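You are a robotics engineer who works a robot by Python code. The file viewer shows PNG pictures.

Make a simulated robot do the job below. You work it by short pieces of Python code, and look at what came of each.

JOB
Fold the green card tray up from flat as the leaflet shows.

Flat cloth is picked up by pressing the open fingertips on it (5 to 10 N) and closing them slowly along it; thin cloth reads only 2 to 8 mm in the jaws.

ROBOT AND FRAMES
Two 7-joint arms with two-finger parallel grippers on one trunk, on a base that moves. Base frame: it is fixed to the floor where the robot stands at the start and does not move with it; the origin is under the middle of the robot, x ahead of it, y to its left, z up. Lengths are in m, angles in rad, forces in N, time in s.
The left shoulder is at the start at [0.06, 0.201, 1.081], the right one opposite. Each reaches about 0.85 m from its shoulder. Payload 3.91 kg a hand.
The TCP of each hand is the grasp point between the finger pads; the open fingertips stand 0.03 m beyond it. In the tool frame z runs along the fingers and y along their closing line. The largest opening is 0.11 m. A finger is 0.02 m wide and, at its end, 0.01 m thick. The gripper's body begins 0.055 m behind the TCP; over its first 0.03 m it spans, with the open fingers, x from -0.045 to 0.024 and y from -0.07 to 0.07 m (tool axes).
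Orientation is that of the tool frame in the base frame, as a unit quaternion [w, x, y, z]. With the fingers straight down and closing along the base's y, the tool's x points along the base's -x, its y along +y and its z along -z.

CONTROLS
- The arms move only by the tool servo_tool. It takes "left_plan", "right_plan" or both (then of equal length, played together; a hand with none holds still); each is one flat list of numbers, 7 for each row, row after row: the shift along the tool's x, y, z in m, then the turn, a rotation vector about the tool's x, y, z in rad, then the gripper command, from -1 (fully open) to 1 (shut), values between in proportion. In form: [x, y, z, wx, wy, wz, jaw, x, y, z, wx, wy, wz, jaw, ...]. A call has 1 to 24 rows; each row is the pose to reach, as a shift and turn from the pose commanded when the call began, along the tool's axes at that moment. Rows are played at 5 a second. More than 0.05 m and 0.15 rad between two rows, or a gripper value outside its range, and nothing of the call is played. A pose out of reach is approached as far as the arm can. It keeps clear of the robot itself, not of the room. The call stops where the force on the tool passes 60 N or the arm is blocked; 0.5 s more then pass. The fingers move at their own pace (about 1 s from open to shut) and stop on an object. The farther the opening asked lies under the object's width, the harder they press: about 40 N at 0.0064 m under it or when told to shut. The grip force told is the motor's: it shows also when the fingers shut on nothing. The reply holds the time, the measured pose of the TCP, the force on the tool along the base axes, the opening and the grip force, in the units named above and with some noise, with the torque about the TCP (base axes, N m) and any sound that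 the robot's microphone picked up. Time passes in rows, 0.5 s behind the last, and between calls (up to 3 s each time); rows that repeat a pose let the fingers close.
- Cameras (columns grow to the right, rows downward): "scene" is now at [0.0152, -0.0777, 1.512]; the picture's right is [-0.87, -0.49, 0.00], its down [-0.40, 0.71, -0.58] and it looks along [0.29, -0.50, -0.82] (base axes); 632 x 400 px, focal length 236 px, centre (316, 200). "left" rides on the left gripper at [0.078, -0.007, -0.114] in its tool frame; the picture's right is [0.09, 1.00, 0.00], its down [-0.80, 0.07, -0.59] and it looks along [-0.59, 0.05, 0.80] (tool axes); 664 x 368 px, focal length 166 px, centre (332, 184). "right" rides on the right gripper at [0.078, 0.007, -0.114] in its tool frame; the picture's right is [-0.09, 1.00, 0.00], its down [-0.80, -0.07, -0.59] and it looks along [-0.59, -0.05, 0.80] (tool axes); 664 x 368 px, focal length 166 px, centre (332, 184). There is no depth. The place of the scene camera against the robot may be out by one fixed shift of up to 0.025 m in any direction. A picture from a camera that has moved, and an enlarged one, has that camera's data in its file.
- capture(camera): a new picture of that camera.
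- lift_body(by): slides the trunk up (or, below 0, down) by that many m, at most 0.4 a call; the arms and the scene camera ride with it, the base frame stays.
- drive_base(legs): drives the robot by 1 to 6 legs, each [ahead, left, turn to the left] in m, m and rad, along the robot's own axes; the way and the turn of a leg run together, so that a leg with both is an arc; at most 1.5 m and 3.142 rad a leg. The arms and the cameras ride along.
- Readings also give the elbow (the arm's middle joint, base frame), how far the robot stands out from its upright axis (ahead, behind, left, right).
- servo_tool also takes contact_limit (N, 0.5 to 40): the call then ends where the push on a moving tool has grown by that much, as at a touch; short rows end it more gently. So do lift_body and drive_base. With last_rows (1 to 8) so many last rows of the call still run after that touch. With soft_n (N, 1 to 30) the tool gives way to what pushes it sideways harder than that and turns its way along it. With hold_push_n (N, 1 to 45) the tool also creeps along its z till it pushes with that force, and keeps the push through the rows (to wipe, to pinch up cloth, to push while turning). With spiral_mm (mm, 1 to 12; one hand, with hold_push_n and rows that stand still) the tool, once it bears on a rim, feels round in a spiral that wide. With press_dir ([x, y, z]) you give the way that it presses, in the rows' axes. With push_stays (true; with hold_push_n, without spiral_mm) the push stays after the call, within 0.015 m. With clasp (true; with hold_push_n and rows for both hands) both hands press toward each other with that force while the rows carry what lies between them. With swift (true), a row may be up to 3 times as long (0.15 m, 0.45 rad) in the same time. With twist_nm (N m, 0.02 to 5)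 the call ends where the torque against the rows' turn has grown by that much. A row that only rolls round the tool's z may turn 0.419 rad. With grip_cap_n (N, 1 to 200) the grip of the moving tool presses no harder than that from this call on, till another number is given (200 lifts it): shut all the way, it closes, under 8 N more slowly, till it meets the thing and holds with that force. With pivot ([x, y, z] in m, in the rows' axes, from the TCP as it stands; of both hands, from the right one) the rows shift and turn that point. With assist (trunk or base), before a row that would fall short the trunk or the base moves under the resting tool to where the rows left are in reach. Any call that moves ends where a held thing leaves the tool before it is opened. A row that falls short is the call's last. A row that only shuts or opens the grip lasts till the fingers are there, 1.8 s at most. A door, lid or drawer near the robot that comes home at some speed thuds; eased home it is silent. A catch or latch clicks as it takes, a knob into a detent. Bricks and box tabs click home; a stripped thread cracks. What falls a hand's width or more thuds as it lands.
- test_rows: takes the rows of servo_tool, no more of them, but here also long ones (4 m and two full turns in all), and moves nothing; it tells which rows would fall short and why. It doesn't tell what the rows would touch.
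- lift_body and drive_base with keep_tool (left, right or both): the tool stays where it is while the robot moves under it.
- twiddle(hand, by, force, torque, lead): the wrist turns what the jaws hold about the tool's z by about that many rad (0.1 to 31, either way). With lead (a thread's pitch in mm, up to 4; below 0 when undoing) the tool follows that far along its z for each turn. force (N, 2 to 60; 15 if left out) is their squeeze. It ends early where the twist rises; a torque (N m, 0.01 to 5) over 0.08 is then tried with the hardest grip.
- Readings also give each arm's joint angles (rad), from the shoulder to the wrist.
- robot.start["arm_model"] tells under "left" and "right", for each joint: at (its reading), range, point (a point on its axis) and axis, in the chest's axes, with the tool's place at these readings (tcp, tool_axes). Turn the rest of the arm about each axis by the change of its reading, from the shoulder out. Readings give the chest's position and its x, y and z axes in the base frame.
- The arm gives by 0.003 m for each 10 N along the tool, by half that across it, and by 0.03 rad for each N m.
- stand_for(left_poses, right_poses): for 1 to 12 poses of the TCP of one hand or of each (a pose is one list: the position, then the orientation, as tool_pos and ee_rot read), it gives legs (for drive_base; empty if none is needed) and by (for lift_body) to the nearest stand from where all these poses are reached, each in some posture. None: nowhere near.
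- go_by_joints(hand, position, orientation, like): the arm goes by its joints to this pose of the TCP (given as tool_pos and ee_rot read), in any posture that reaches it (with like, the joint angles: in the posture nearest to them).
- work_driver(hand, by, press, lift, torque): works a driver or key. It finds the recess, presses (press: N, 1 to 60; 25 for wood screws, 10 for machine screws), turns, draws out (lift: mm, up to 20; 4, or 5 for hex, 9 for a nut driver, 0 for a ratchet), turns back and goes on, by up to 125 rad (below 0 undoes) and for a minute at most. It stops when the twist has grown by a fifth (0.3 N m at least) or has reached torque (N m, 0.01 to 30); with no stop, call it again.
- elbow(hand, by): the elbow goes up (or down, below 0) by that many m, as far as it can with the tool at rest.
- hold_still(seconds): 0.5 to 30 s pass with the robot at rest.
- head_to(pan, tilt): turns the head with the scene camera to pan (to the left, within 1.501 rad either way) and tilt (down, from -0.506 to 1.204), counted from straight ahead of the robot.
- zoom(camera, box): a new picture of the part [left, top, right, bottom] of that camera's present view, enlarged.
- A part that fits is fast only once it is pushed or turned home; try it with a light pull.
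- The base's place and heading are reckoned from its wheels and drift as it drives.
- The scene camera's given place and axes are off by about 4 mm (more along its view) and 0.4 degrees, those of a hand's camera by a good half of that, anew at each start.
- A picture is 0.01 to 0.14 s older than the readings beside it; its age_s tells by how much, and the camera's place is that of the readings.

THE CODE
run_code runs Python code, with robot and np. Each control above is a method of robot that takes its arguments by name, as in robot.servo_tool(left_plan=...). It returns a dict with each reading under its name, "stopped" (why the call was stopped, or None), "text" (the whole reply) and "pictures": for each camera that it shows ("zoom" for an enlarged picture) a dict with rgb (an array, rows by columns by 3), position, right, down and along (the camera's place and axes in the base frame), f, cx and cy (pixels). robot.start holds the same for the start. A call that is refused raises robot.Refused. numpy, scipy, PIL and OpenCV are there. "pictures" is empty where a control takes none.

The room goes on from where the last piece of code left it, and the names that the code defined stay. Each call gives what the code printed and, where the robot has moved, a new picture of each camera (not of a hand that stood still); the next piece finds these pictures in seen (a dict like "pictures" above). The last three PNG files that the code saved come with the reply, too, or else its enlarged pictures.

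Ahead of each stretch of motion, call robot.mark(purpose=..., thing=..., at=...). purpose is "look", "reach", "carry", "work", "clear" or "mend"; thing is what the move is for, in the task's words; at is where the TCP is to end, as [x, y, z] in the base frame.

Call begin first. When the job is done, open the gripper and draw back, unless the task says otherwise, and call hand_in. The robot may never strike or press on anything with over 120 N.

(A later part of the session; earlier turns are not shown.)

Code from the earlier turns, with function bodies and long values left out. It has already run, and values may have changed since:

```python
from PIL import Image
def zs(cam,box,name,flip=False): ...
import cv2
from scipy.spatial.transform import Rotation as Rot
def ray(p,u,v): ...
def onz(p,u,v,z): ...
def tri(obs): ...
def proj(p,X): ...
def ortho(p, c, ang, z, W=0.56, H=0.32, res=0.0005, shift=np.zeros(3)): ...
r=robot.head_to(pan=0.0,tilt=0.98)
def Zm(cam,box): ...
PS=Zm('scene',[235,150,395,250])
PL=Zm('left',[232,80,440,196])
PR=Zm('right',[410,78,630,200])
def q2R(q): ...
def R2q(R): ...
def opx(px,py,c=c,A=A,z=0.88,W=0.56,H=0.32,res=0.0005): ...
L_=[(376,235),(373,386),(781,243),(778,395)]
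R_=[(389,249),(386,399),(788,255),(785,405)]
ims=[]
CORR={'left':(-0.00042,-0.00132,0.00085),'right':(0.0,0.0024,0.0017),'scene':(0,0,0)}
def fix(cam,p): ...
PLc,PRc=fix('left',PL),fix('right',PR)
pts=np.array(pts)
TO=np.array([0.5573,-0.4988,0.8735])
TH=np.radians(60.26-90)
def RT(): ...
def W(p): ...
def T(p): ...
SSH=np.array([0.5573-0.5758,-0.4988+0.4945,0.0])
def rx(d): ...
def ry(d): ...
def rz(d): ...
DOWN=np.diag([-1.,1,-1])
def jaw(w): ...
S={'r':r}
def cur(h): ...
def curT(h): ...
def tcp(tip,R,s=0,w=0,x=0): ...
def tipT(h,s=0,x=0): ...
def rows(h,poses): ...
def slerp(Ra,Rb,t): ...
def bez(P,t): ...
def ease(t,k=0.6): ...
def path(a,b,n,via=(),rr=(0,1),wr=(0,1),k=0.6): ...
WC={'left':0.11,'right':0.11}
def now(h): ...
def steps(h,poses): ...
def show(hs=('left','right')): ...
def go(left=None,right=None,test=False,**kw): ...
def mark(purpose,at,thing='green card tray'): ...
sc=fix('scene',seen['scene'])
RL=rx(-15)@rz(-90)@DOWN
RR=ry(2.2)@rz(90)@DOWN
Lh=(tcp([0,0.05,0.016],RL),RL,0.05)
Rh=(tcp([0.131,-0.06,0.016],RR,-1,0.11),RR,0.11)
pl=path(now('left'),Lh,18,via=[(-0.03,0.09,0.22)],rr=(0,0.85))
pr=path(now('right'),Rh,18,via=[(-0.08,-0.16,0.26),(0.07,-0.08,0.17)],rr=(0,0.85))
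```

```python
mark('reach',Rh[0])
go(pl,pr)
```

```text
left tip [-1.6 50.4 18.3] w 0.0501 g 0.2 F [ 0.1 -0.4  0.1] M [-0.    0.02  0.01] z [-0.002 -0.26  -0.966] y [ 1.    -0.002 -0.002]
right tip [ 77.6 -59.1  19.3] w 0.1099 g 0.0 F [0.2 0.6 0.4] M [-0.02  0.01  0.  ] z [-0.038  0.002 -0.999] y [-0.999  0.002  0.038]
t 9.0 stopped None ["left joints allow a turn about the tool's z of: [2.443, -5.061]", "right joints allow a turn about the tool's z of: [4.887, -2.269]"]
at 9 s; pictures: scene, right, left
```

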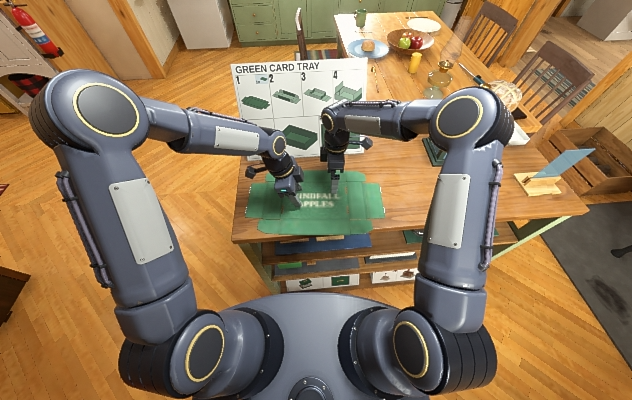

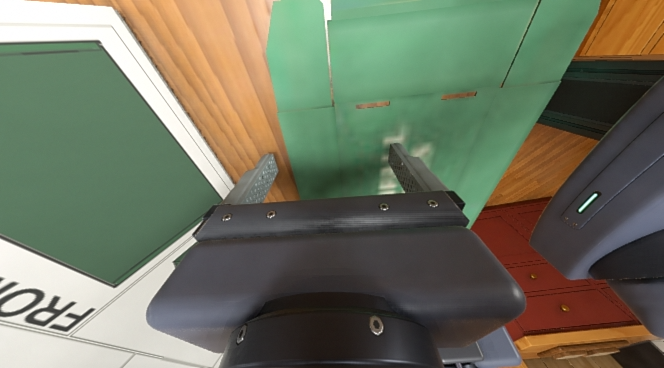

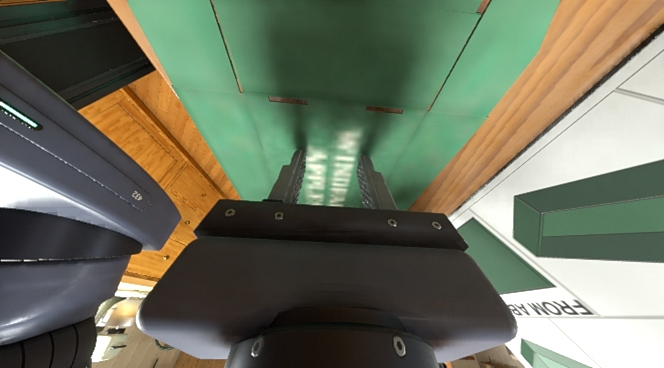

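```python
def dirT(h,d): return [float(v) for v in curT(h)[1].T@np.asarray(d,float)]
L1=(tcp([0,0.05,-0.001],RL),RL,0.05)
mark('work',L1[0])
go(left=path(now('left'),L1,6,k=0),contact_limit=3)
print('low corner',tipT('left',0,0.01),tipT('left',0,-0.01))
go(left=[now('left')]*4,hold_push_n=25,press_dir=dirT('left',[0,0,-1]),push_stays=True)
def orthoT(p,z,cx=0,cy=0,Wd=0.5,Hd=0.3,res=0.0005,grid=True):
    Ys=cy-(np.arange(int(Wd/res))-Wd/res/2)*res; Xs=cx-(np.arange(int(Hd/res))-Hd/res/2)*res
    P=np.stack(np.broadcast_arrays(Xs[:,None],Ys[None,:],np.full((1,1),z)),-1)@RT().T+TO
    uv=proj(p,P).astype(np.float32)
    im=cv2.remap(p['rgb'],uv[...,0],uv[...,1],cv2.INTER_CUBIC)
    if grid:
        for x in np.arange(-0.3,0.3,0.01):
            for y in np.arange(-0.3,0.3,0.01):
                u=int(round((cy-y)/res+Wd/res/2));v=int(round((cx-x)/res+Hd/res/2))
                big=(round(x*100)%5==0 and round(y*100)%5==0)
                if 0<=u<im.shape[1] and 0<=v<im.shape[0]:
                    if big: cv2.circle(im,(u,v),2,(255,0,0),-1)
                    else: im[v,u]=(0,0,255)
    return im
def Zf(cam,box): return fix(cam,Zm(cam,box))
PR2=Zf('right',[200,0,600,220]);PL2=Zf('left',[130,0,530,220])
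Image.fromarray(orthoT(PR2,0.002,0,-0.09,0.2,0.3,0.0003)).save('a.png')
Image.fromarray(orthoT(PL2,0.002,0,0.09,0.2,0.3,0.0003)).save('b.png')
```

```text
left tip [-0.1 50.5 11.6] w 0.0501 g 0.0 F [0.7 0.3 0.3] M [-0.    0.01  0.  ] z [-0.004 -0.259 -0.966] y [ 1.    -0.002 -0.003]
t 10.3 stopped stopped in row 4 (left hand): the force on the tool changed by as much as was asked; the commanded pose now lies on the row's line, as far along as the tool got ["left joints allow a turn about the tool's z of: [2.443, -5.061]", "stopped in row 4 (left hand): the force on the tool changed by as much as was asked; the commanded pose now lies on the row's line, as far along as the tool got"]
low corner [-0.0001136   0.06015487  0.00903354] [-0.00013694  0.04083826  0.01421696]
left tip [ 0.5 51.  10.2] w 0.0499 g 0.0 F [-3.2  2.8 27.9] M [0.15 0.1  0.03] z [-0.001 -0.258 -0.966] y [ 1.    -0.002 -0.001]
t 11.2 stopped None ["left joints allow a turn about the tool's z of: [2.443, -5.061]"]
at 11 s; pictures: scene, left, a.png, b.png
```

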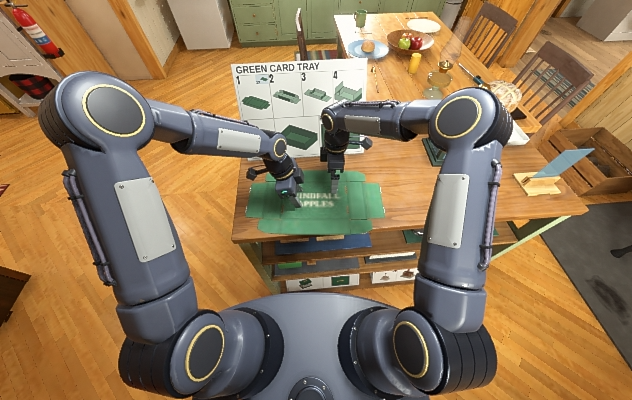

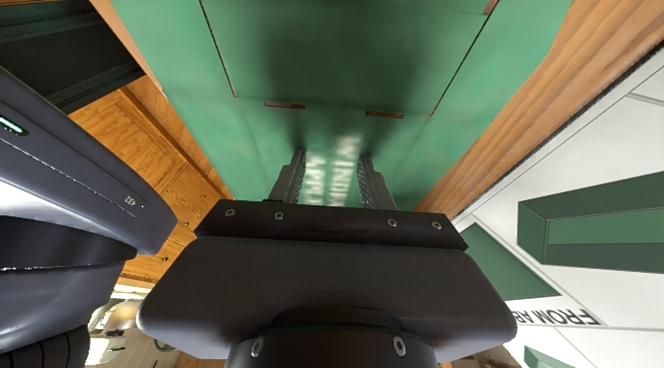

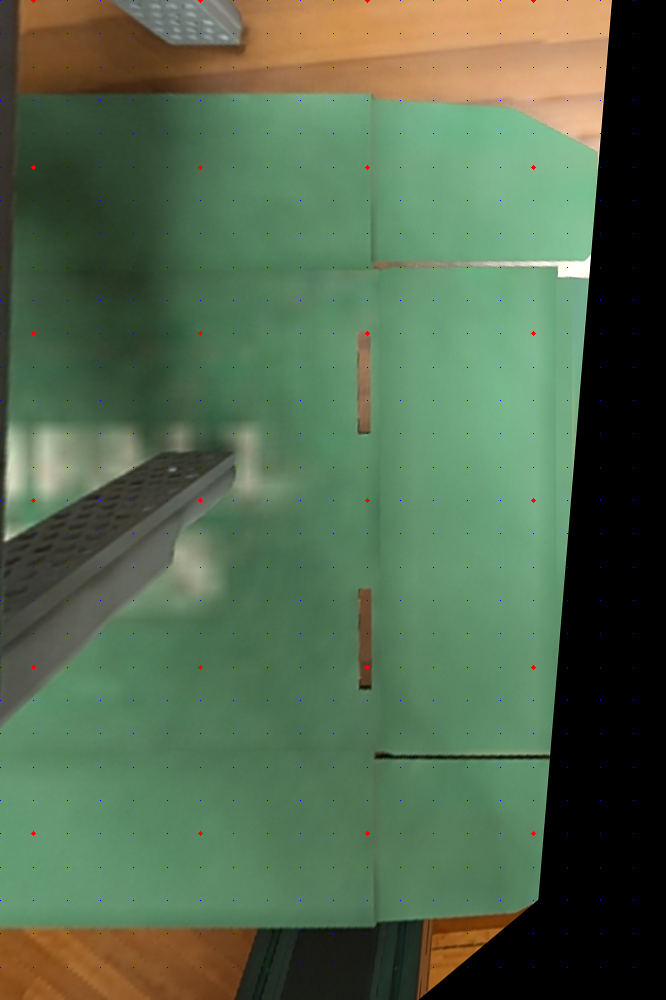

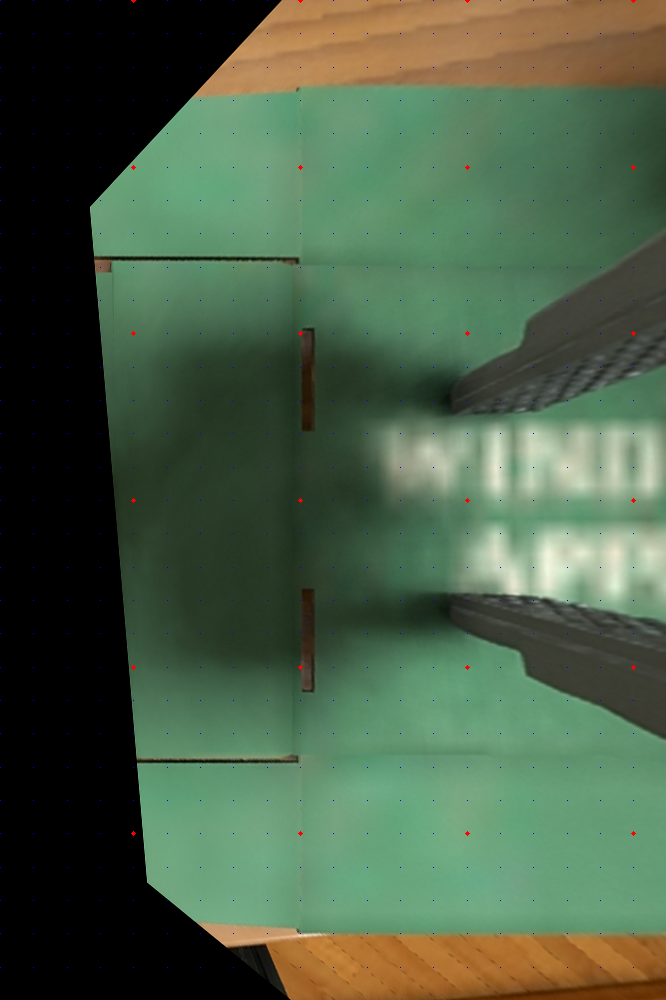

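```python
R1=(tcp([0.1265,-0.06,0.010],RR,-1,0.11),RR,0.11)
R2=(tcp([0.1265,-0.06,0.002],RR,-1,0.11),RR,0.11)
mark('reach',R2[0])
go(right=path(now('right'),R1,2,k=0)+path(R1,R2,8,k=0),contact_limit=2)
print(tipT('right',-1),tipT('right',1)); show(['left'])
z=Zm('right',[235,125,315,195]);Image.fromarray(z['rgb']).save('a.png')
```

```text
right tip [ 71.5 -61.4   8.9] w 0.1099 g 0.1 F [-0.  -0.7  0.2] M [-0.03 -0.09 -0.02] z [-0.037  0.001 -0.999] y [-0.999  0.002  0.037]
t 13.2 stopped stopped in row 7 (right hand): the force on the tool changed by as much as was asked; the commanded pose now lies on the row's line, as far along as the tool got ["right joints allow a turn about the tool's z of: [4.887, -2.269]", "stopped in row 7 (right hand): the force on the tool changed by as much as was asked; the commanded pose now lies on the row's line, as far along as the tool got"]
[ 0.12641618 -0.06144759  0.00690279] [ 0.01659044 -0.0612531   0.01093767]
left tip [ 0.6 51.  10.2] w 0.0499 g 0.1 F [-4.6  2.2 25.7] M [ 0.15  0.13 -0.02] z [-0.001 -0.258 -0.966] y [ 1.    -0.002 -0.001]
t 13.2 stopped stopped in row 7 (right hand): the force on the tool changed by as much as was asked; the commanded pose now lies on the row's line, as far along as the tool got ["right joints allow a turn about the tool's z of: [4.887, -2.269]", "stopped in row 7 (right hand): the force on the tool changed by as much as was asked; the commanded pose now lies on the row's line, as far along as the tool got"]
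at 13 s; pictures: scene, right, a.png
```

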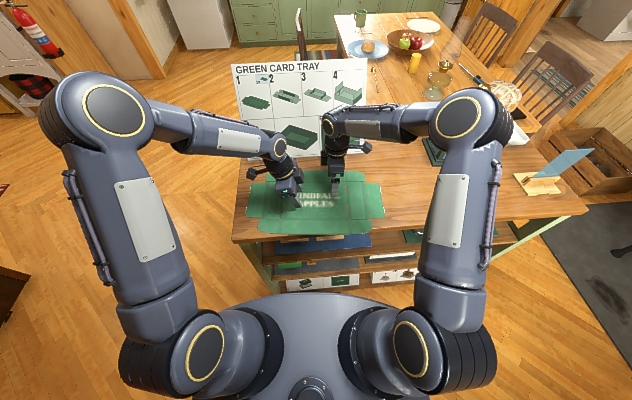

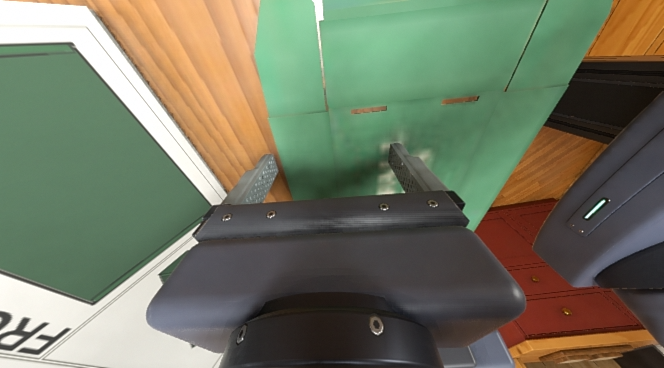

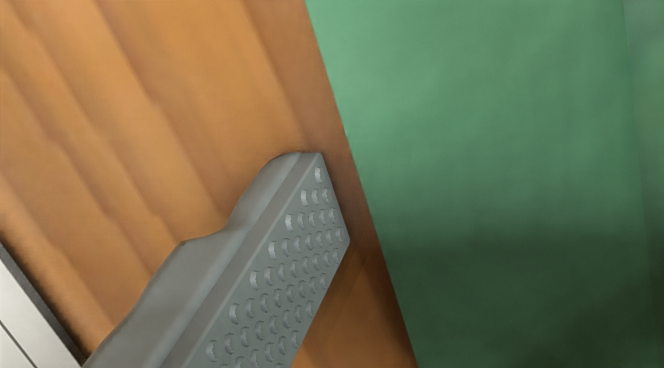

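```python
TO[2]=0.880
a=now('right'); b=(a[0]+np.array([-0.009,0,0.0001]),a[1],0.11)
mark('reach',b[0])
go(right=path(a,b,6,k=0),contact_limit=3)
print(tipT('right',-1)); show(['left'])
z=Zm('right',[235,125,315,195]);Image.fromarray(z['rgb']).save('a.png')
```

```text
right tip [ 66.5 -61.7   1.9] w 0.1099 g 0.0 F [2.9 0.2 0.2] M [-0.01 -0.02  0.02] z [-0.031  0.002 -1.   ] y [-1.     0.002  0.031]
t 14.9 stopped stopped in row 6 (right hand): the force on the tool changed by as much as was asked; the commanded pose now lies on the row's line, as far along as the tool got ["right joints allow a turn about the tool's z of: [4.887, -2.269]", "stopped in row 6 (right hand): the force on the tool changed by as much as was asked; the commanded pose now lies on the row's line, as far along as the tool got"]
[ 0.12141809 -0.06182429  0.00019749]
left tip [ 0.6 51.   3.8] w 0.0499 g 0.0 F [-5.2  2.6 25.8] M [0.11 0.1  0.02] z [-0.001 -0.258 -0.966] y [ 1.    -0.002 -0.001]
t 14.9 stopped stopped in row 6 (right hand): the force on the tool changed by as much as was asked; the commanded pose now lies on the row's line, as far along as the tool got ["right joints allow a turn about the tool's z of: [4.887, -2.269]", "stopped in row 6 (right hand): the force on the tool changed by as much as was asked; the commanded pose now lies on the row's line, as far along as the tool got"]
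at 15 s; pictures: scene, right, a.png
```

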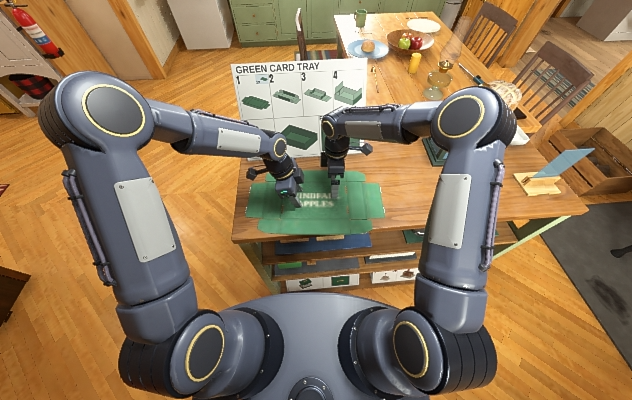

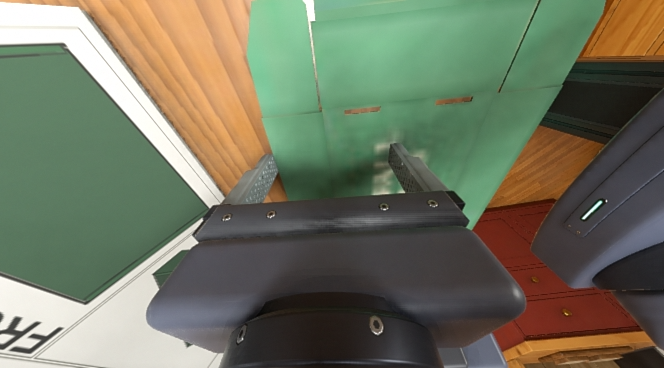

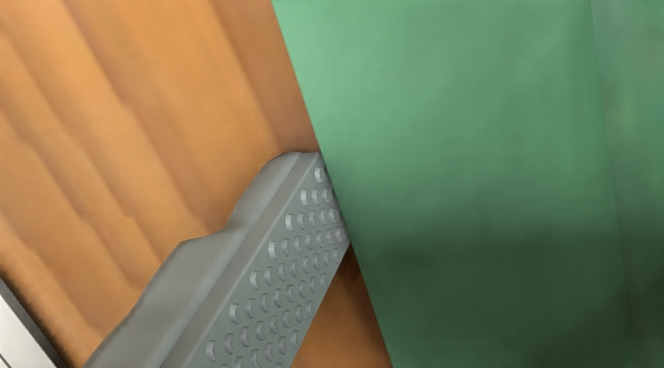

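```python
a=now('right'); Lw=0.0522
def arc(a,ths,L,dirv,extra=0.0005,th0=0):
    out=[]
    dirv=np.asarray(dirv,float)
    for t in np.radians(ths):
        t0=np.radians(th0)
        out.append((a[0]+dirv*(L*(np.cos(t0)-np.cos(t))+extra)+np.array([0,0,L*(np.sin(t)-np.sin(t0))]),a[1],a[2]))
    return out
pr=arc(a,[0,3,8,14,20,26,30],Lw,[-1,0,0])
A0=a
mark('work',pr[-1][0])
go(right=pr+[pr[-1]])
print(tipT('right',-1)); show(['left'])
z=Zm('scene',[235,150,395,250]);Image.fromarray(z['rgb']).save('a.png')
```

```text
right tip [ 59.4 -61.1  27.2] w 0.1099 g 0.1 F [0.2 0.3 0.3] M [0.01 0.   0.01] z [-0.037  0.001 -0.999] y [-0.999  0.002  0.037]
t 17.3 stopped None ["right joints allow a turn about the tool's z of: [4.887, -2.269]"]
[ 0.11431041 -0.06122329  0.02520279]
left tip [ 0.6 51.   3.8] w 0.0499 g 0.1 F [-4.6  2.9 25. ] M [ 0.12  0.11 -0.01] z [-0.001 -0.258 -0.966] y [ 1.    -0.002 -0.001]
t 17.3 stopped None ["right joints allow a turn about the tool's z of: [4.887, -2.269]"]
at 17 s; pictures: scene, right, a.png
```

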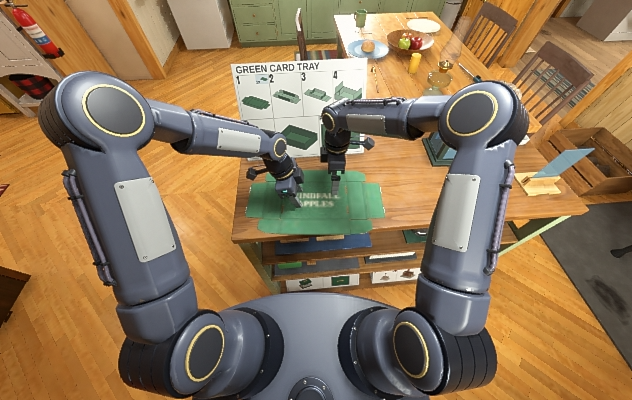

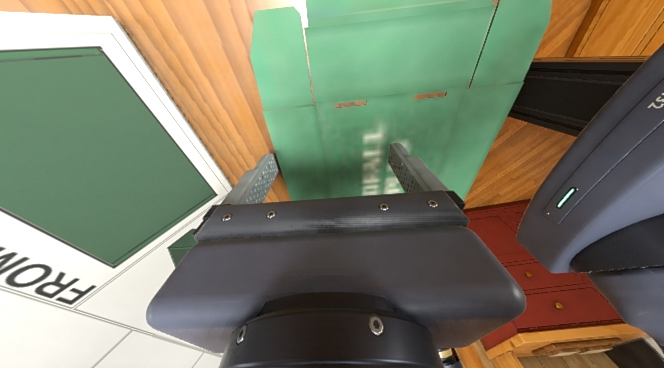

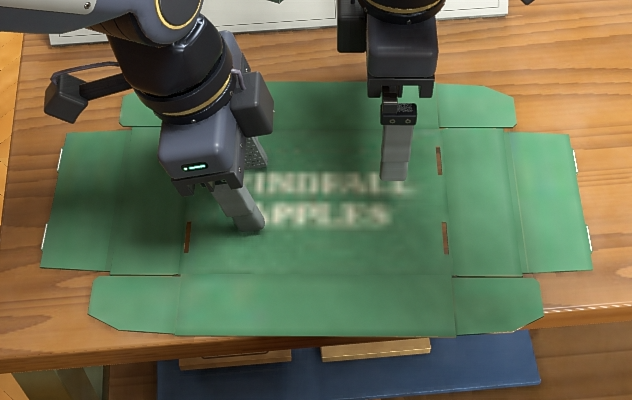

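```python
PR3=Zf('right',[200,0,600,220]);PL3=Zf('left',[130,0,530,220])
Image.fromarray(np.hstack([orthoT(PL2,0.0017,0,0.09,0.16,0.3,0.0004),orthoT(PL3,0.0017,0,0.09,0.16,0.3,0.0004)])).save('a.png')
Image.fromarray(np.hstack([orthoT(PR2,0.0017,0,-0.09,0.16,0.3,0.0004),orthoT(PR3,0.0017,0,-0.09,0.16,0.3,0.0004)])).save('b.png')
z=Zm('right',[235,0,355,120]);Image.fromarray(z['rgb']).save('c.png')
```

```text
at 17 s; pictures: a.png, b.png, c.png
```

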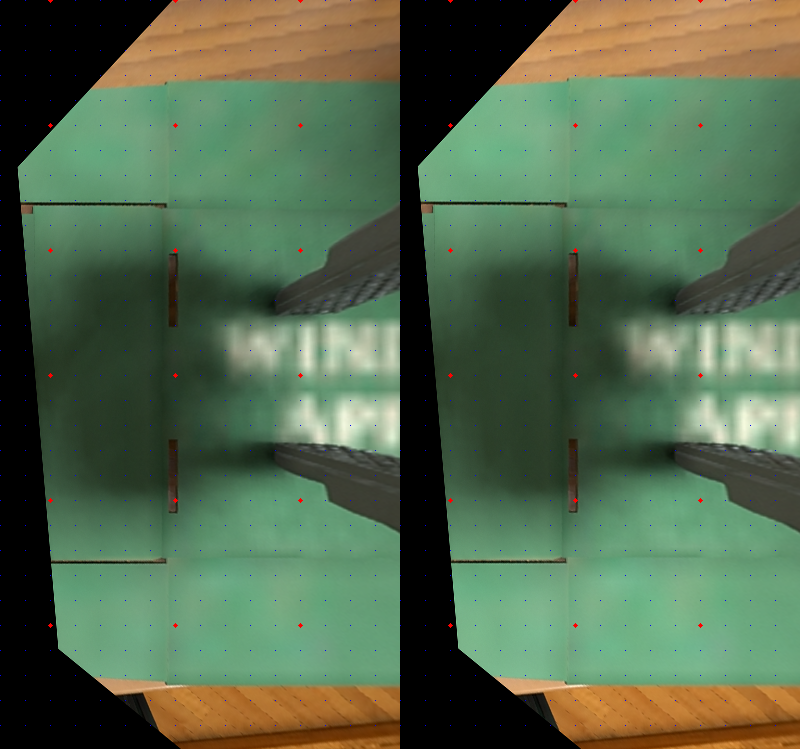

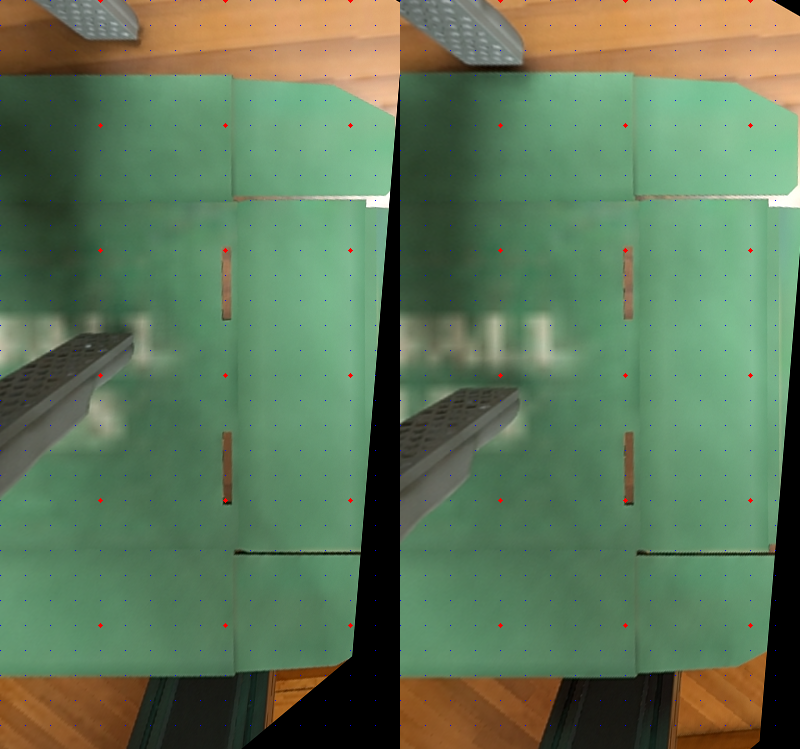

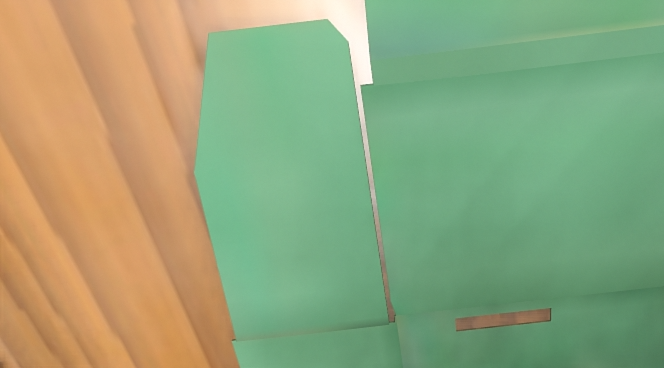

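```python
R1=(tcp([0.1245,-0.045,0.0005],RR,-1,0.11),RR,0.11)
R2=(tcp([0.1165,-0.045,0.0005],RR,-1,0.11),RR,0.11)
mark('mend',R2[0])
go(right=path(now('right'),R1,5,via=[R1[0]+np.array([0.002,0,0.018])]))
print(tipT('right',-1))
go(right=path(now('right'),R2,4,k=0),contact_limit=5)
print(tipT('right',-1)); show(['left'])
z=Zm('right',[235,125,315,195]);Image.fromarray(z['rgb']).save('a.png')
```

```text
right tip [ 69.  -44.8   1.8] w 0.1099 g 0.0 F [0.6 0.6 0.2] M [0. 0. 0.] z [-0.033 -0.001 -0.999] y [-0.999  0.002  0.033]
t 18.7 stopped None ["right joints allow a turn about the tool's z of: [4.887, -2.269]"]
[ 1.23948000e-01 -4.49013362e-02 -1.07080219e-05]
right tip [ 66.1 -43.3   3.2] w 0.1099 g 0.2 F [1.8 0.9 0.8] M [ 0.01 -0.08  0.02] z [-0.035 -0.    -0.999] y [-0.999  0.002  0.035]
t 20.2 stopped stopped in row 4 (right hand): the force on the tool changed by as much as was asked; the commanded pose now lies on the row's line, as far along as the tool got ["right joints allow a turn about the tool's z of: [4.887, -2.269]", "stopped in row 4 (right hand): the force on the tool changed by as much as was asked; the commanded pose now lies on the row's line, as far along as the tool got"]
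[ 0.12099063 -0.04341882  0.00129598]
left tip [ 0.7 51.   3.8] w 0.0499 g 0.0 F [-4.7  2.4 25.9] M [0.13 0.11 0.01] z [-0.001 -0.258 -0.966] y [ 1.    -0.002 -0.001]
t 20.2 stopped stopped in row 4 (right hand): the force on the tool changed by as much as was asked; the commanded pose now lies on the row's line, as far along as the tool got ["right joints allow a turn about the tool's z of: [4.887, -2.269]", "stopped in row 4 (right hand): the force on the tool changed by as much as was asked; the commanded pose now lies on the row's line, as far along as the tool got"]
at 20 s; pictures: scene, right, a.png
```

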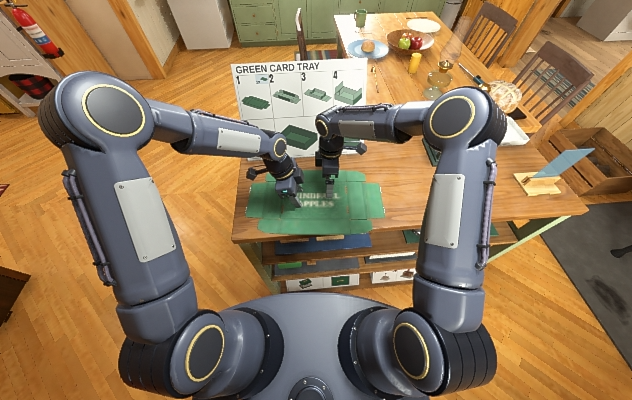

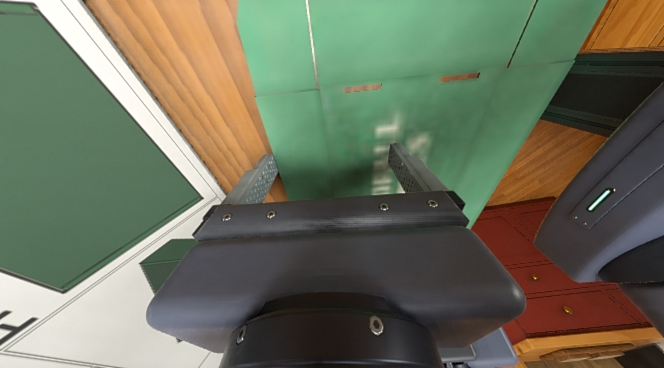

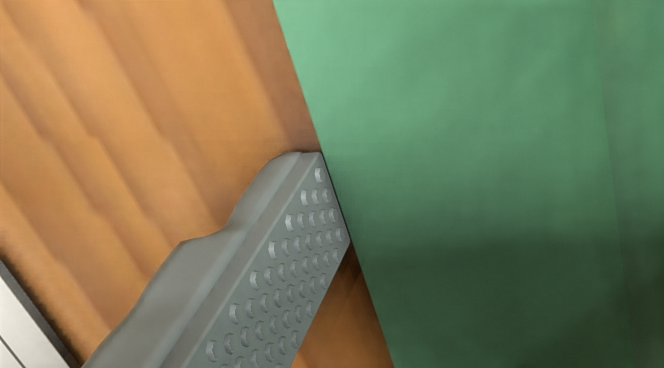

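```python
a=now('right')
pre=[(a[0]+np.array([-0.0015,0,-0.0004]),a[1],0.11),(a[0]+np.array([-0.0025,0,-0.0006]),a[1],0.11)]
pr=pre+arc(pre[-1],[6,14,23,32,40],Lw,[-1,0,0],extra=0.0003,th0=2)
mark('work',pr[-1][0])
go(right=pr)
print(tipT('right',-1)); show(['left'])
z=Zm('scene',[235,150,395,250]);Image.fromarray(z['rgb']).save('a.png')
```

```text
right tip [ 50.4 -44.9  35.2] w 0.1099 g 0.0 F [-0.8 -0.2  0.5] M [-0.02 -0.05 -0.01] z [-0.044 -0.    -0.999] y [-0.999 -0.005  0.044]
t 22.0 stopped None ["right joints allow a turn about the tool's z of: [4.887, -2.443]"]
[ 0.1052478  -0.04458449  0.03281586]
left tip [ 0.7 50.9  3.8] w 0.0499 g 0.1 F [-2.4  2.8 25.1] M [ 0.17  0.19 -0.2 ] z [ 0.    -0.259 -0.966] y [ 1.    -0.002  0.001]
t 22.0 stopped None ["right joints allow a turn about the tool's z of: [4.887, -2.443]"]
at 22 s; pictures: scene, right, a.png
```

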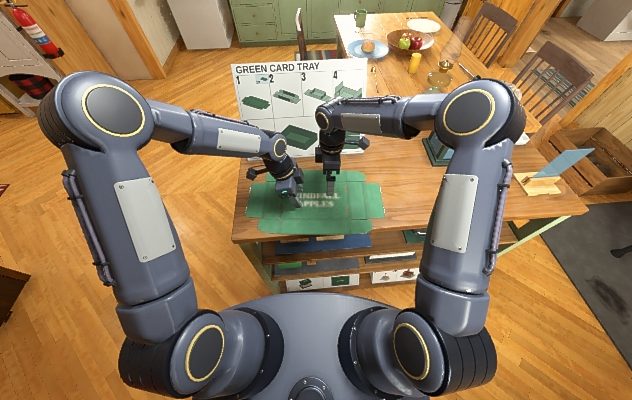

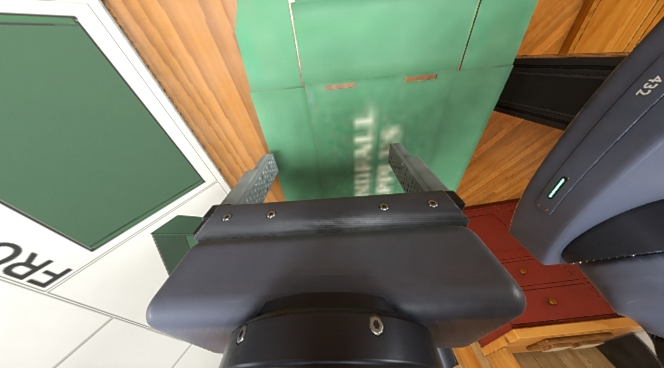

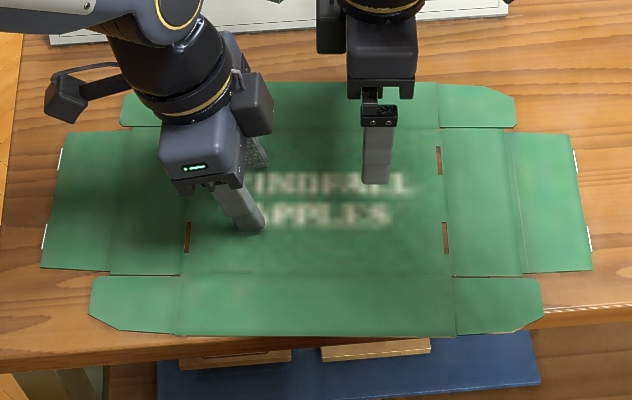

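```python
PL4=Zf('left',[130,0,530,220])
Image.fromarray(np.hstack([orthoT(p,0.0017,0.06,0.09,0.14,0.16,0.0003) for p in (PL2,PL3,PL4)])).save('a.png')
z=Zm('scene',[335,160,395,200]);Image.fromarray(z['rgb']).save('b.png')
z=Zm('left',[400,20,540,220]);Image.fromarray(z['rgb']).save('c.png')
```

```text
at 22 s; pictures: a.png, b.png, c.png
```

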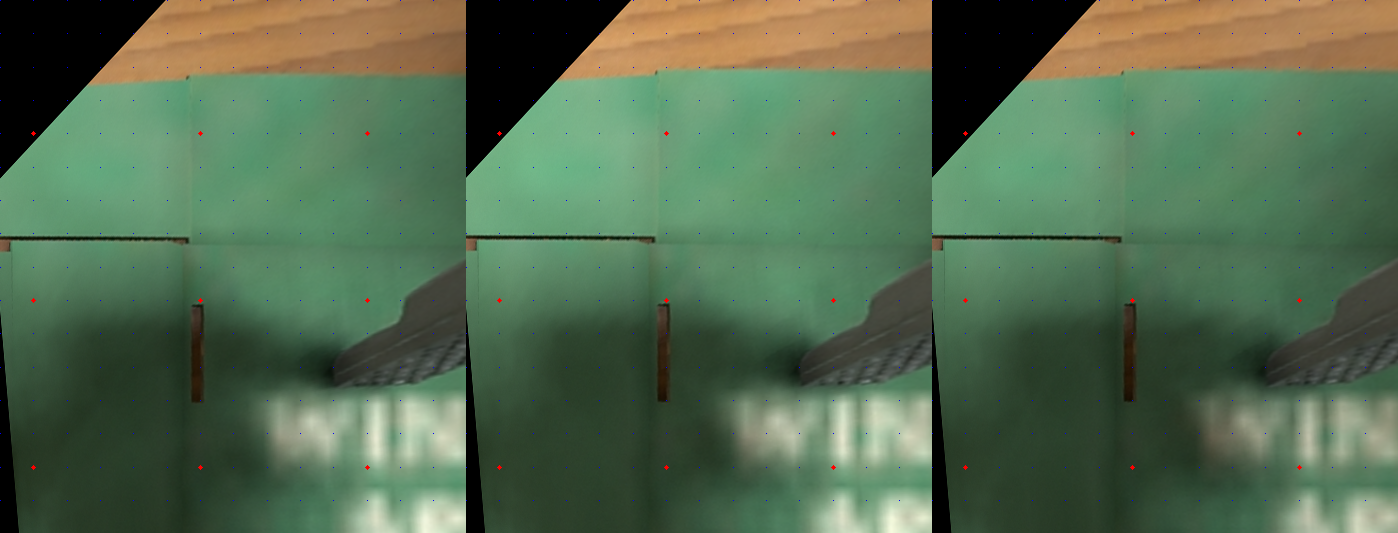

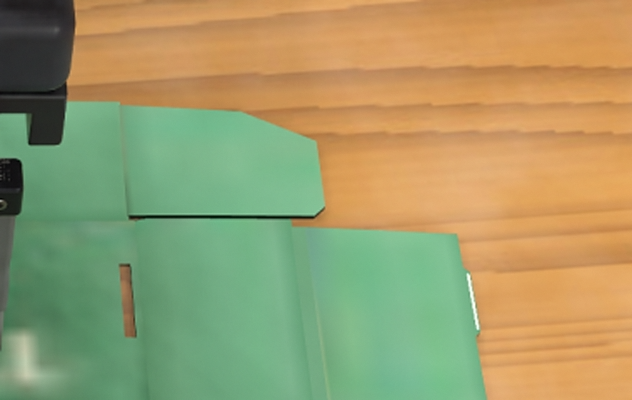

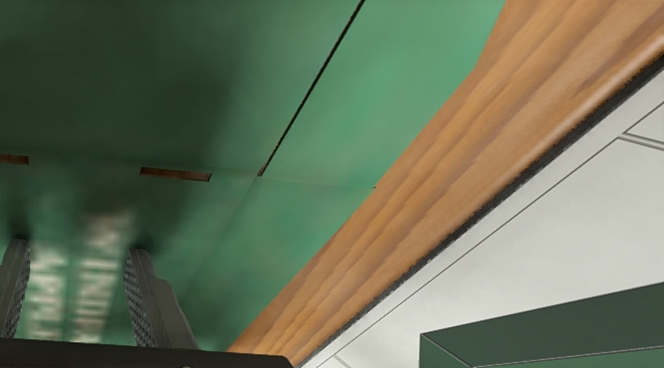

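```python
RN=ry(-30)@rz(90)@DOWN
N0=(tcp([-0.1225,-0.088,-0.016],RN,1,0.09),RN,0.09)
N1=(tcp([-0.115,-0.088,-0.014],RN,1,0.09),RN,0.09)
p1=path(now('right'),N0,11,via=[(-0.06,-0.07,0.12),N0[0]+np.array([-0.035,0,0.05])],rr=(0,0.7))+[N1]
for p in p1: print((p[0]+p[1]@np.array([0,p[2]/2,0.03])).round(3),(p[0]+p[1]@np.array([0,-p[2]/2,0.03])).round(3))
go(right=p1,test=True)
```

```text
[-0.019 -0.049  0.042] [ 0.09  -0.048  0.044]
[-0.039 -0.054  0.047] [ 0.068 -0.054  0.056]
[-0.062 -0.06   0.05 ] [ 0.041 -0.06   0.068]
[-0.085 -0.067  0.05 ] [ 0.015 -0.067  0.076]
[-0.106 -0.073  0.046] [-0.01  -0.073  0.079]
[-0.121 -0.078  0.037] [-0.03  -0.078  0.077]
[-0.13  -0.083  0.026] [-0.044 -0.083  0.071]
[-0.133 -0.086  0.013] [-0.051 -0.086  0.06 ]
[-0.132 -0.087  0.001] [-0.051 -0.087  0.048]
[-0.128 -0.088 -0.009] [-0.048 -0.088  0.037]
[-0.122 -0.088 -0.016] [-0.045 -0.088  0.029]
[-0.115 -0.088 -0.014] [-0.037 -0.088  0.031]
[(np.float64(0.0287), np.float64(0.084))]
every row is in reach
at 22 s; pictures: scene
```

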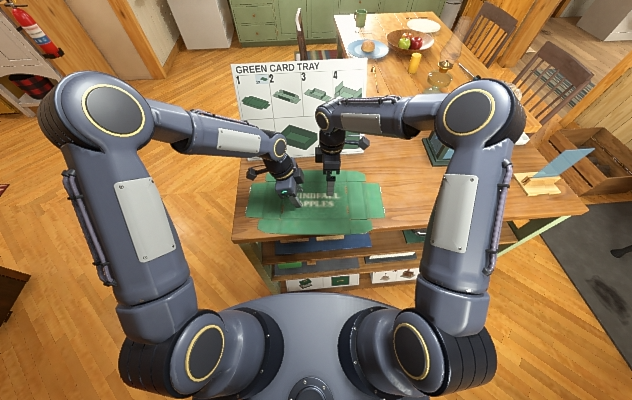

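```python
mark('reach',N1[0])
go(right=p1)
def nearpose(th,R=RN,w=0.09,up=0.010,Y=-0.088):
    t=np.radians(th)
    e=np.array([-0.0688-0.0522*np.cos(t)-0.001*np.sin(t),Y,0.0522*np.sin(t)])
    return (tcp(e+up*R[:,2],R,1,w),R,w)
pr=[nearpose(t) for t in (2,8,15,15,15)]
mark('work',nearpose(45)[0])
go(right=pr); show(['left'])
go(right=[nearpose(t) for t in (24,34,45,45,45)]); show(['left'])
z=Zm('scene',[235,150,395,250]);Image.fromarray(z['rgb']).save('a.png')
Image.fromarray(robot.capture(camera='left')['pictures']['left']['rgb']).save('b.png')
```

```text
right tip [-77.  -87.7   8. ] w 0.0903 g 0.9 F [-2.2  0.9  0.7] M [ 0.03  0.1  -0.04] z [ 0.499 -0.003 -0.866] y [-0.866  0.004 -0.499]
t 24.8 stopped None ["right joints allow a turn about the tool's z of: [2.443, -4.712]"]
right tip [-73.9 -88.8  28. ] w 0.0903 g 1.7 F [-2.4 -0.3 -2.7] M [ 0.02 -0.01  0.  ] z [ 0.499  0.002 -0.867] y [-0.867 -0.002 -0.499]
t 25.8 stopped None ["right joints allow a turn about the tool's z of: [2.443, -4.712]"]
left tip [ 0.8 50.8  3.8] w 0.0499 g 0.0 F [-0.6  2.2 24.9] M [ 0.12  0.18 -0.15] z [ 0.    -0.259 -0.966] y [ 1.    -0.002  0.001]
t 25.8 stopped None ["right joints allow a turn about the tool's z of: [2.443, -4.712]"]
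right tip [-62.8 -87.3  50.1] w 0.0901 g 0.6 F [-1.4 -0.8 -2. ] M [-0.03 -0.06 -0.01] z [ 0.5   -0.    -0.866] y [-0.866 -0.005 -0.5  ]
t 26.9 stopped None ["right joints allow a turn about the tool's z of: [2.618, -3.316]"]
left tip [ 0.8 50.8  3.8] w 0.0499 g 0.1 F [-2.3 -0.  25. ] M [0.03 0.26 0.21] z [-0.    -0.261 -0.965] y [ 1.     0.001 -0.   ]
t 26.9 stopped None ["right joints allow a turn about the tool's z of: [2.618, -3.316]"]
at 27 s; pictures: scene, right, a.png, b.png
```

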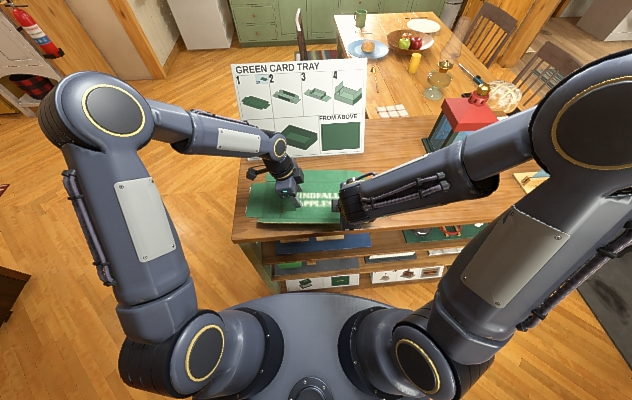

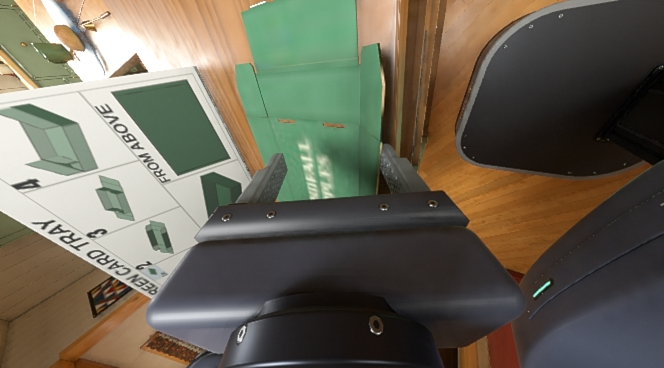

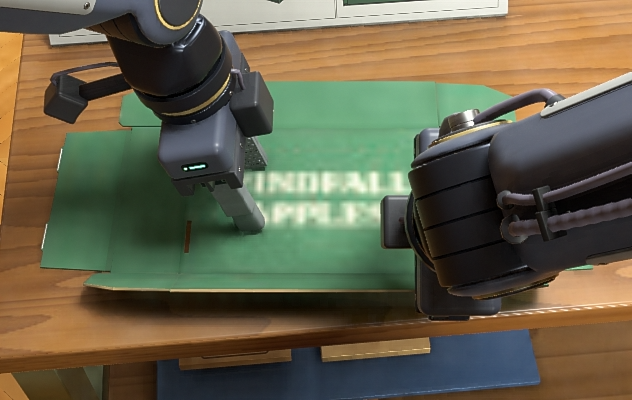

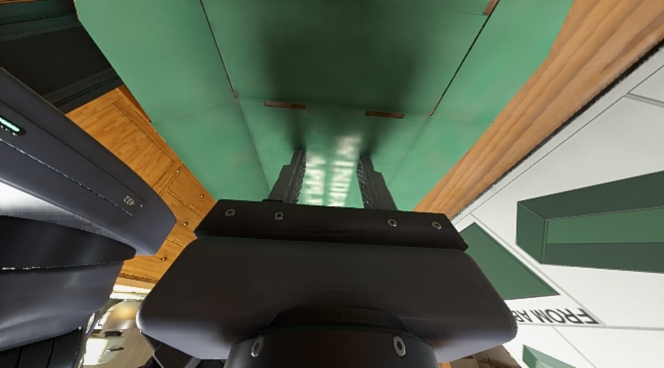

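```python
def nearface(th,r=0.041,R=RN,w=0.09,Y=-0.088):
    t=np.radians(th)
    e=np.array([-0.0688-r*np.cos(t)-0.001*np.sin(t),Y,0.001+r*np.sin(t)-0.001*np.cos(t)])
    return (tcp(e,R,1,w),R,w)
RN2=ry(-18)@rz(90)@DOWN
pr=[nearpose(55)]+[nearface(t,R=slerp(RN,RN2,k)) for t,k in ((68,0.15),(82,0.4),(96,0.7),(108,0.9),(116,1),(116,1),(116,1))]
mark('work',pr[-1][0])
go(right=pr); show(['left'])
c1=fix('left',robot.capture(camera='left')['pictures']['left'])
go(right=[nearface(t,R=RN2) for t in (104,90,78)])
c2=fix('left',robot.capture(camera='left')['pictures']['left'])
Image.fromarray(np.vstack([c1['rgb'],c2['rgb']])).save('b.png')
z=Zm('scene',[235,150,395,250]);Image.fromarray(z['rgb']).save('a.png')
```

```text
right tip [ -7.6 -88.3  53.7] w 0.09 g 0.2 F [-1.  -0.3  2.6] M [-0.01  0.11  0.  ] z [ 0.309  0.001 -0.951] y [-0.951  0.002 -0.309]
t 28.6 stopped None ["right joints allow a turn about the tool's z of: [5.236, -2.793]"]
left tip [ 1.  50.8  3.8] w 0.0499 g 0.0 F [-1.   1.6 25. ] M [0.09 0.2  0.04] z [ 0.002 -0.262 -0.965] y [1.    0.001 0.001]
t 28.6 stopped None ["right joints allow a turn about the tool's z of: [5.236, -2.793]"]
right tip [-37.  -86.8  52.9] w 0.09 g 0.5 F [-0.5  1.2  0.3] M [0.02 0.   0.01] z [ 0.313  0.003 -0.95 ] y [-0.95   0.002 -0.313]
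t 29.6 stopped None ["right joints allow a turn about the tool's z of: [5.236, -2.793]"]
at 30 s; pictures: scene, right, b.png, a.png
```

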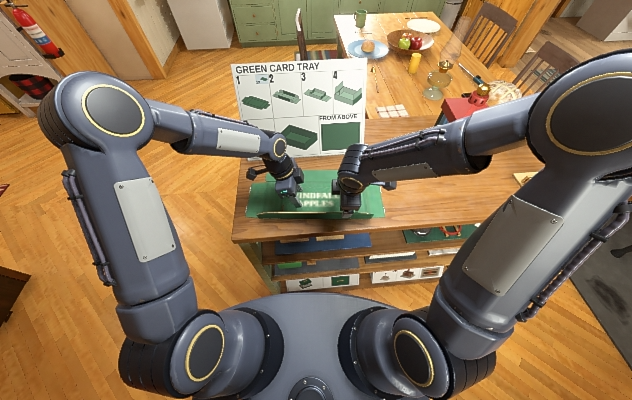

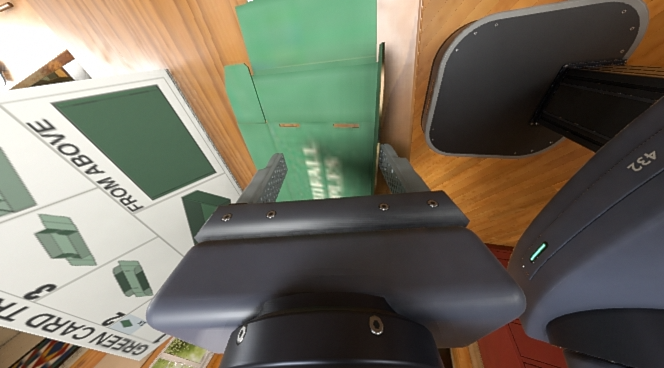

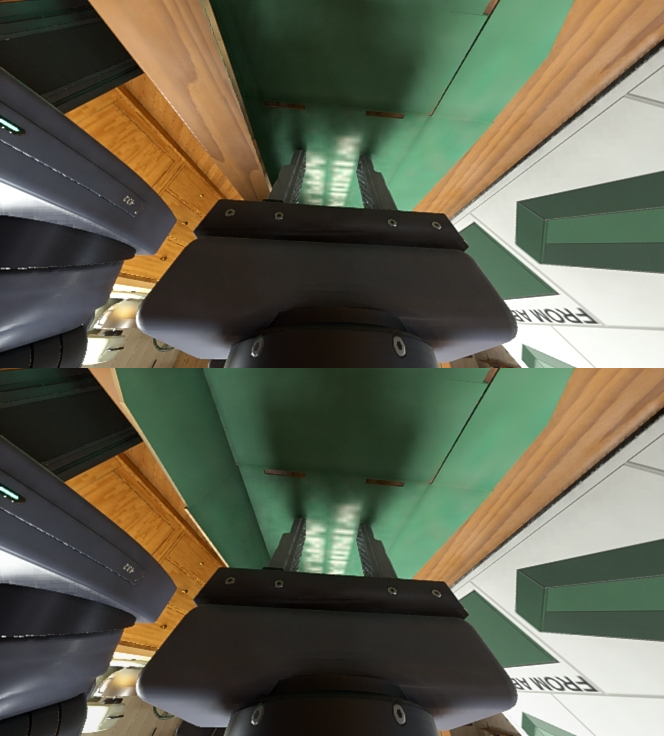

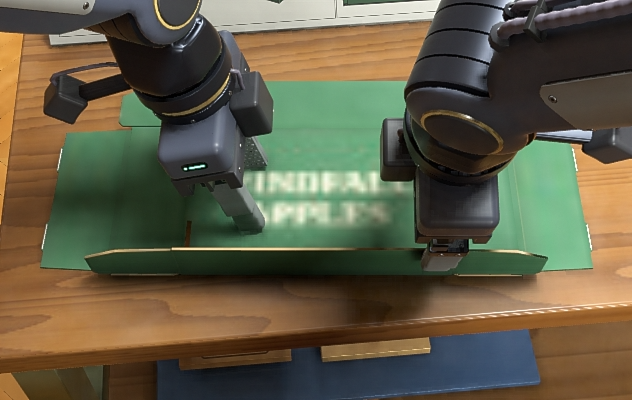

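```python
aH,bH,Lw,tk=0.070,0.1044,0.0506,0.0017
G=dict(x=0.0,y=0.0,yaw=0.0,near=80,far=2,earNL=0,earNR=0,earFL=0,earFR=0,endL=0,endR=0,rimL=0,rimR=0,flapL=0,flapR=0)
def model(G):
    P={}
    P['base']=np.array([[aH,bH,tk],[aH,-bH,tk],[-aH,-bH,tk],[-aH,bH,tk]])
    for nm,sx in (('near',-1),('far',1)):
        t=np.radians(G[nm]); d=np.array([sx*np.cos(t),0,np.sin(t)]); n=np.array([-sx*np.sin(t),0,np.cos(t)])
        o=np.array([sx*aH,0,tk]); Y=np.array([0,1.,0]); e=0.1032
        P[nm]=np.array([o+e*Y,o+e*Y+Lw*d,o-e*Y+Lw*d,o-e*Y])
        for s,sy in (('L',1),('R',-1)):
            k='ear'+nm[0].upper()+s; u=np.radians(G[k]); ed=sy*Y*np.cos(u)+n*np.sin(u); oo=o+sy*e*Y
            P[k]=np.array([oo+ed*p+d*q for p,q in ((0,0.002),(0.0625,0.002),(0.0655,0.005),(0.0655,0.034),(0.041,0.0468),(0,0.0492))])
    for s,sy in (('L',1),('R',-1)):
        o=np.array([0,sy*bH,tk]); X=np.array([1.,0,0]); t=0
        for k,ln,h0,h1 in (('end',0.052,0.0705,0.0705),('rim',0.0055,0.067,0.067),('flap',0.049,0.067,0.065)):
            t+=np.radians(G[k+s]); d=np.array([0,sy*np.cos(t),np.sin(t)])
            P[k+s]=np.array([o+h0*X,o+ln*d+h1*X,o+ln*d-h1*X,o-h0*X]); o=o+ln*d
        for sx in (1,-1):
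            P['slot'+s+str(sx)]=np.array([[sx*x,sy*y,tk] for x,y in ((0.0225,0.0988),(0.0515,0.0988),(0.0515,0.1024),(0.0225,0.1024))])
    Rz=rz(G['yaw'])
    return {k:v@Rz.T+np.array([G['x'],G['y'],0]) for k,v in P.items()}
def overlay(p,G,sc=1,col=(255,0,255),only=None):
    im=cv2.resize(p['rgb'],None,fx=sc,fy=sc,interpolation=cv2.INTER_CUBIC) if sc!=1 else p['rgb'].copy()
    for k,v in model(G).items():
        if only and not k.startswith(only): continue
        Wp=v@RT().T+TO
        if ((Wp-p['position'])@p['along']).min()<0.01: continue
        uv=(proj(p,Wp))*sc-0.5
        cv2.polylines(im,[np.round(uv*16).astype(np.int32)],True,col,1,cv2.LINE_AA,4)
    return im
def sv(im,n): Image.fromarray(im).save(n+'.png')
zl=Zf('left',[100,0,400,220]); zr=Zf('right',[200,0,460,200]); zsn=Zf('scene',[235,150,395,250])
GL=dict(G,x=-0.003)
sv(overlay(zl,GL,2),'a'); sv(overlay(zr,G,2),'b'); sv(overlay(zsn,G,2),'c')
```

```text
at 30 s; pictures: a.png, b.png, c.png
```

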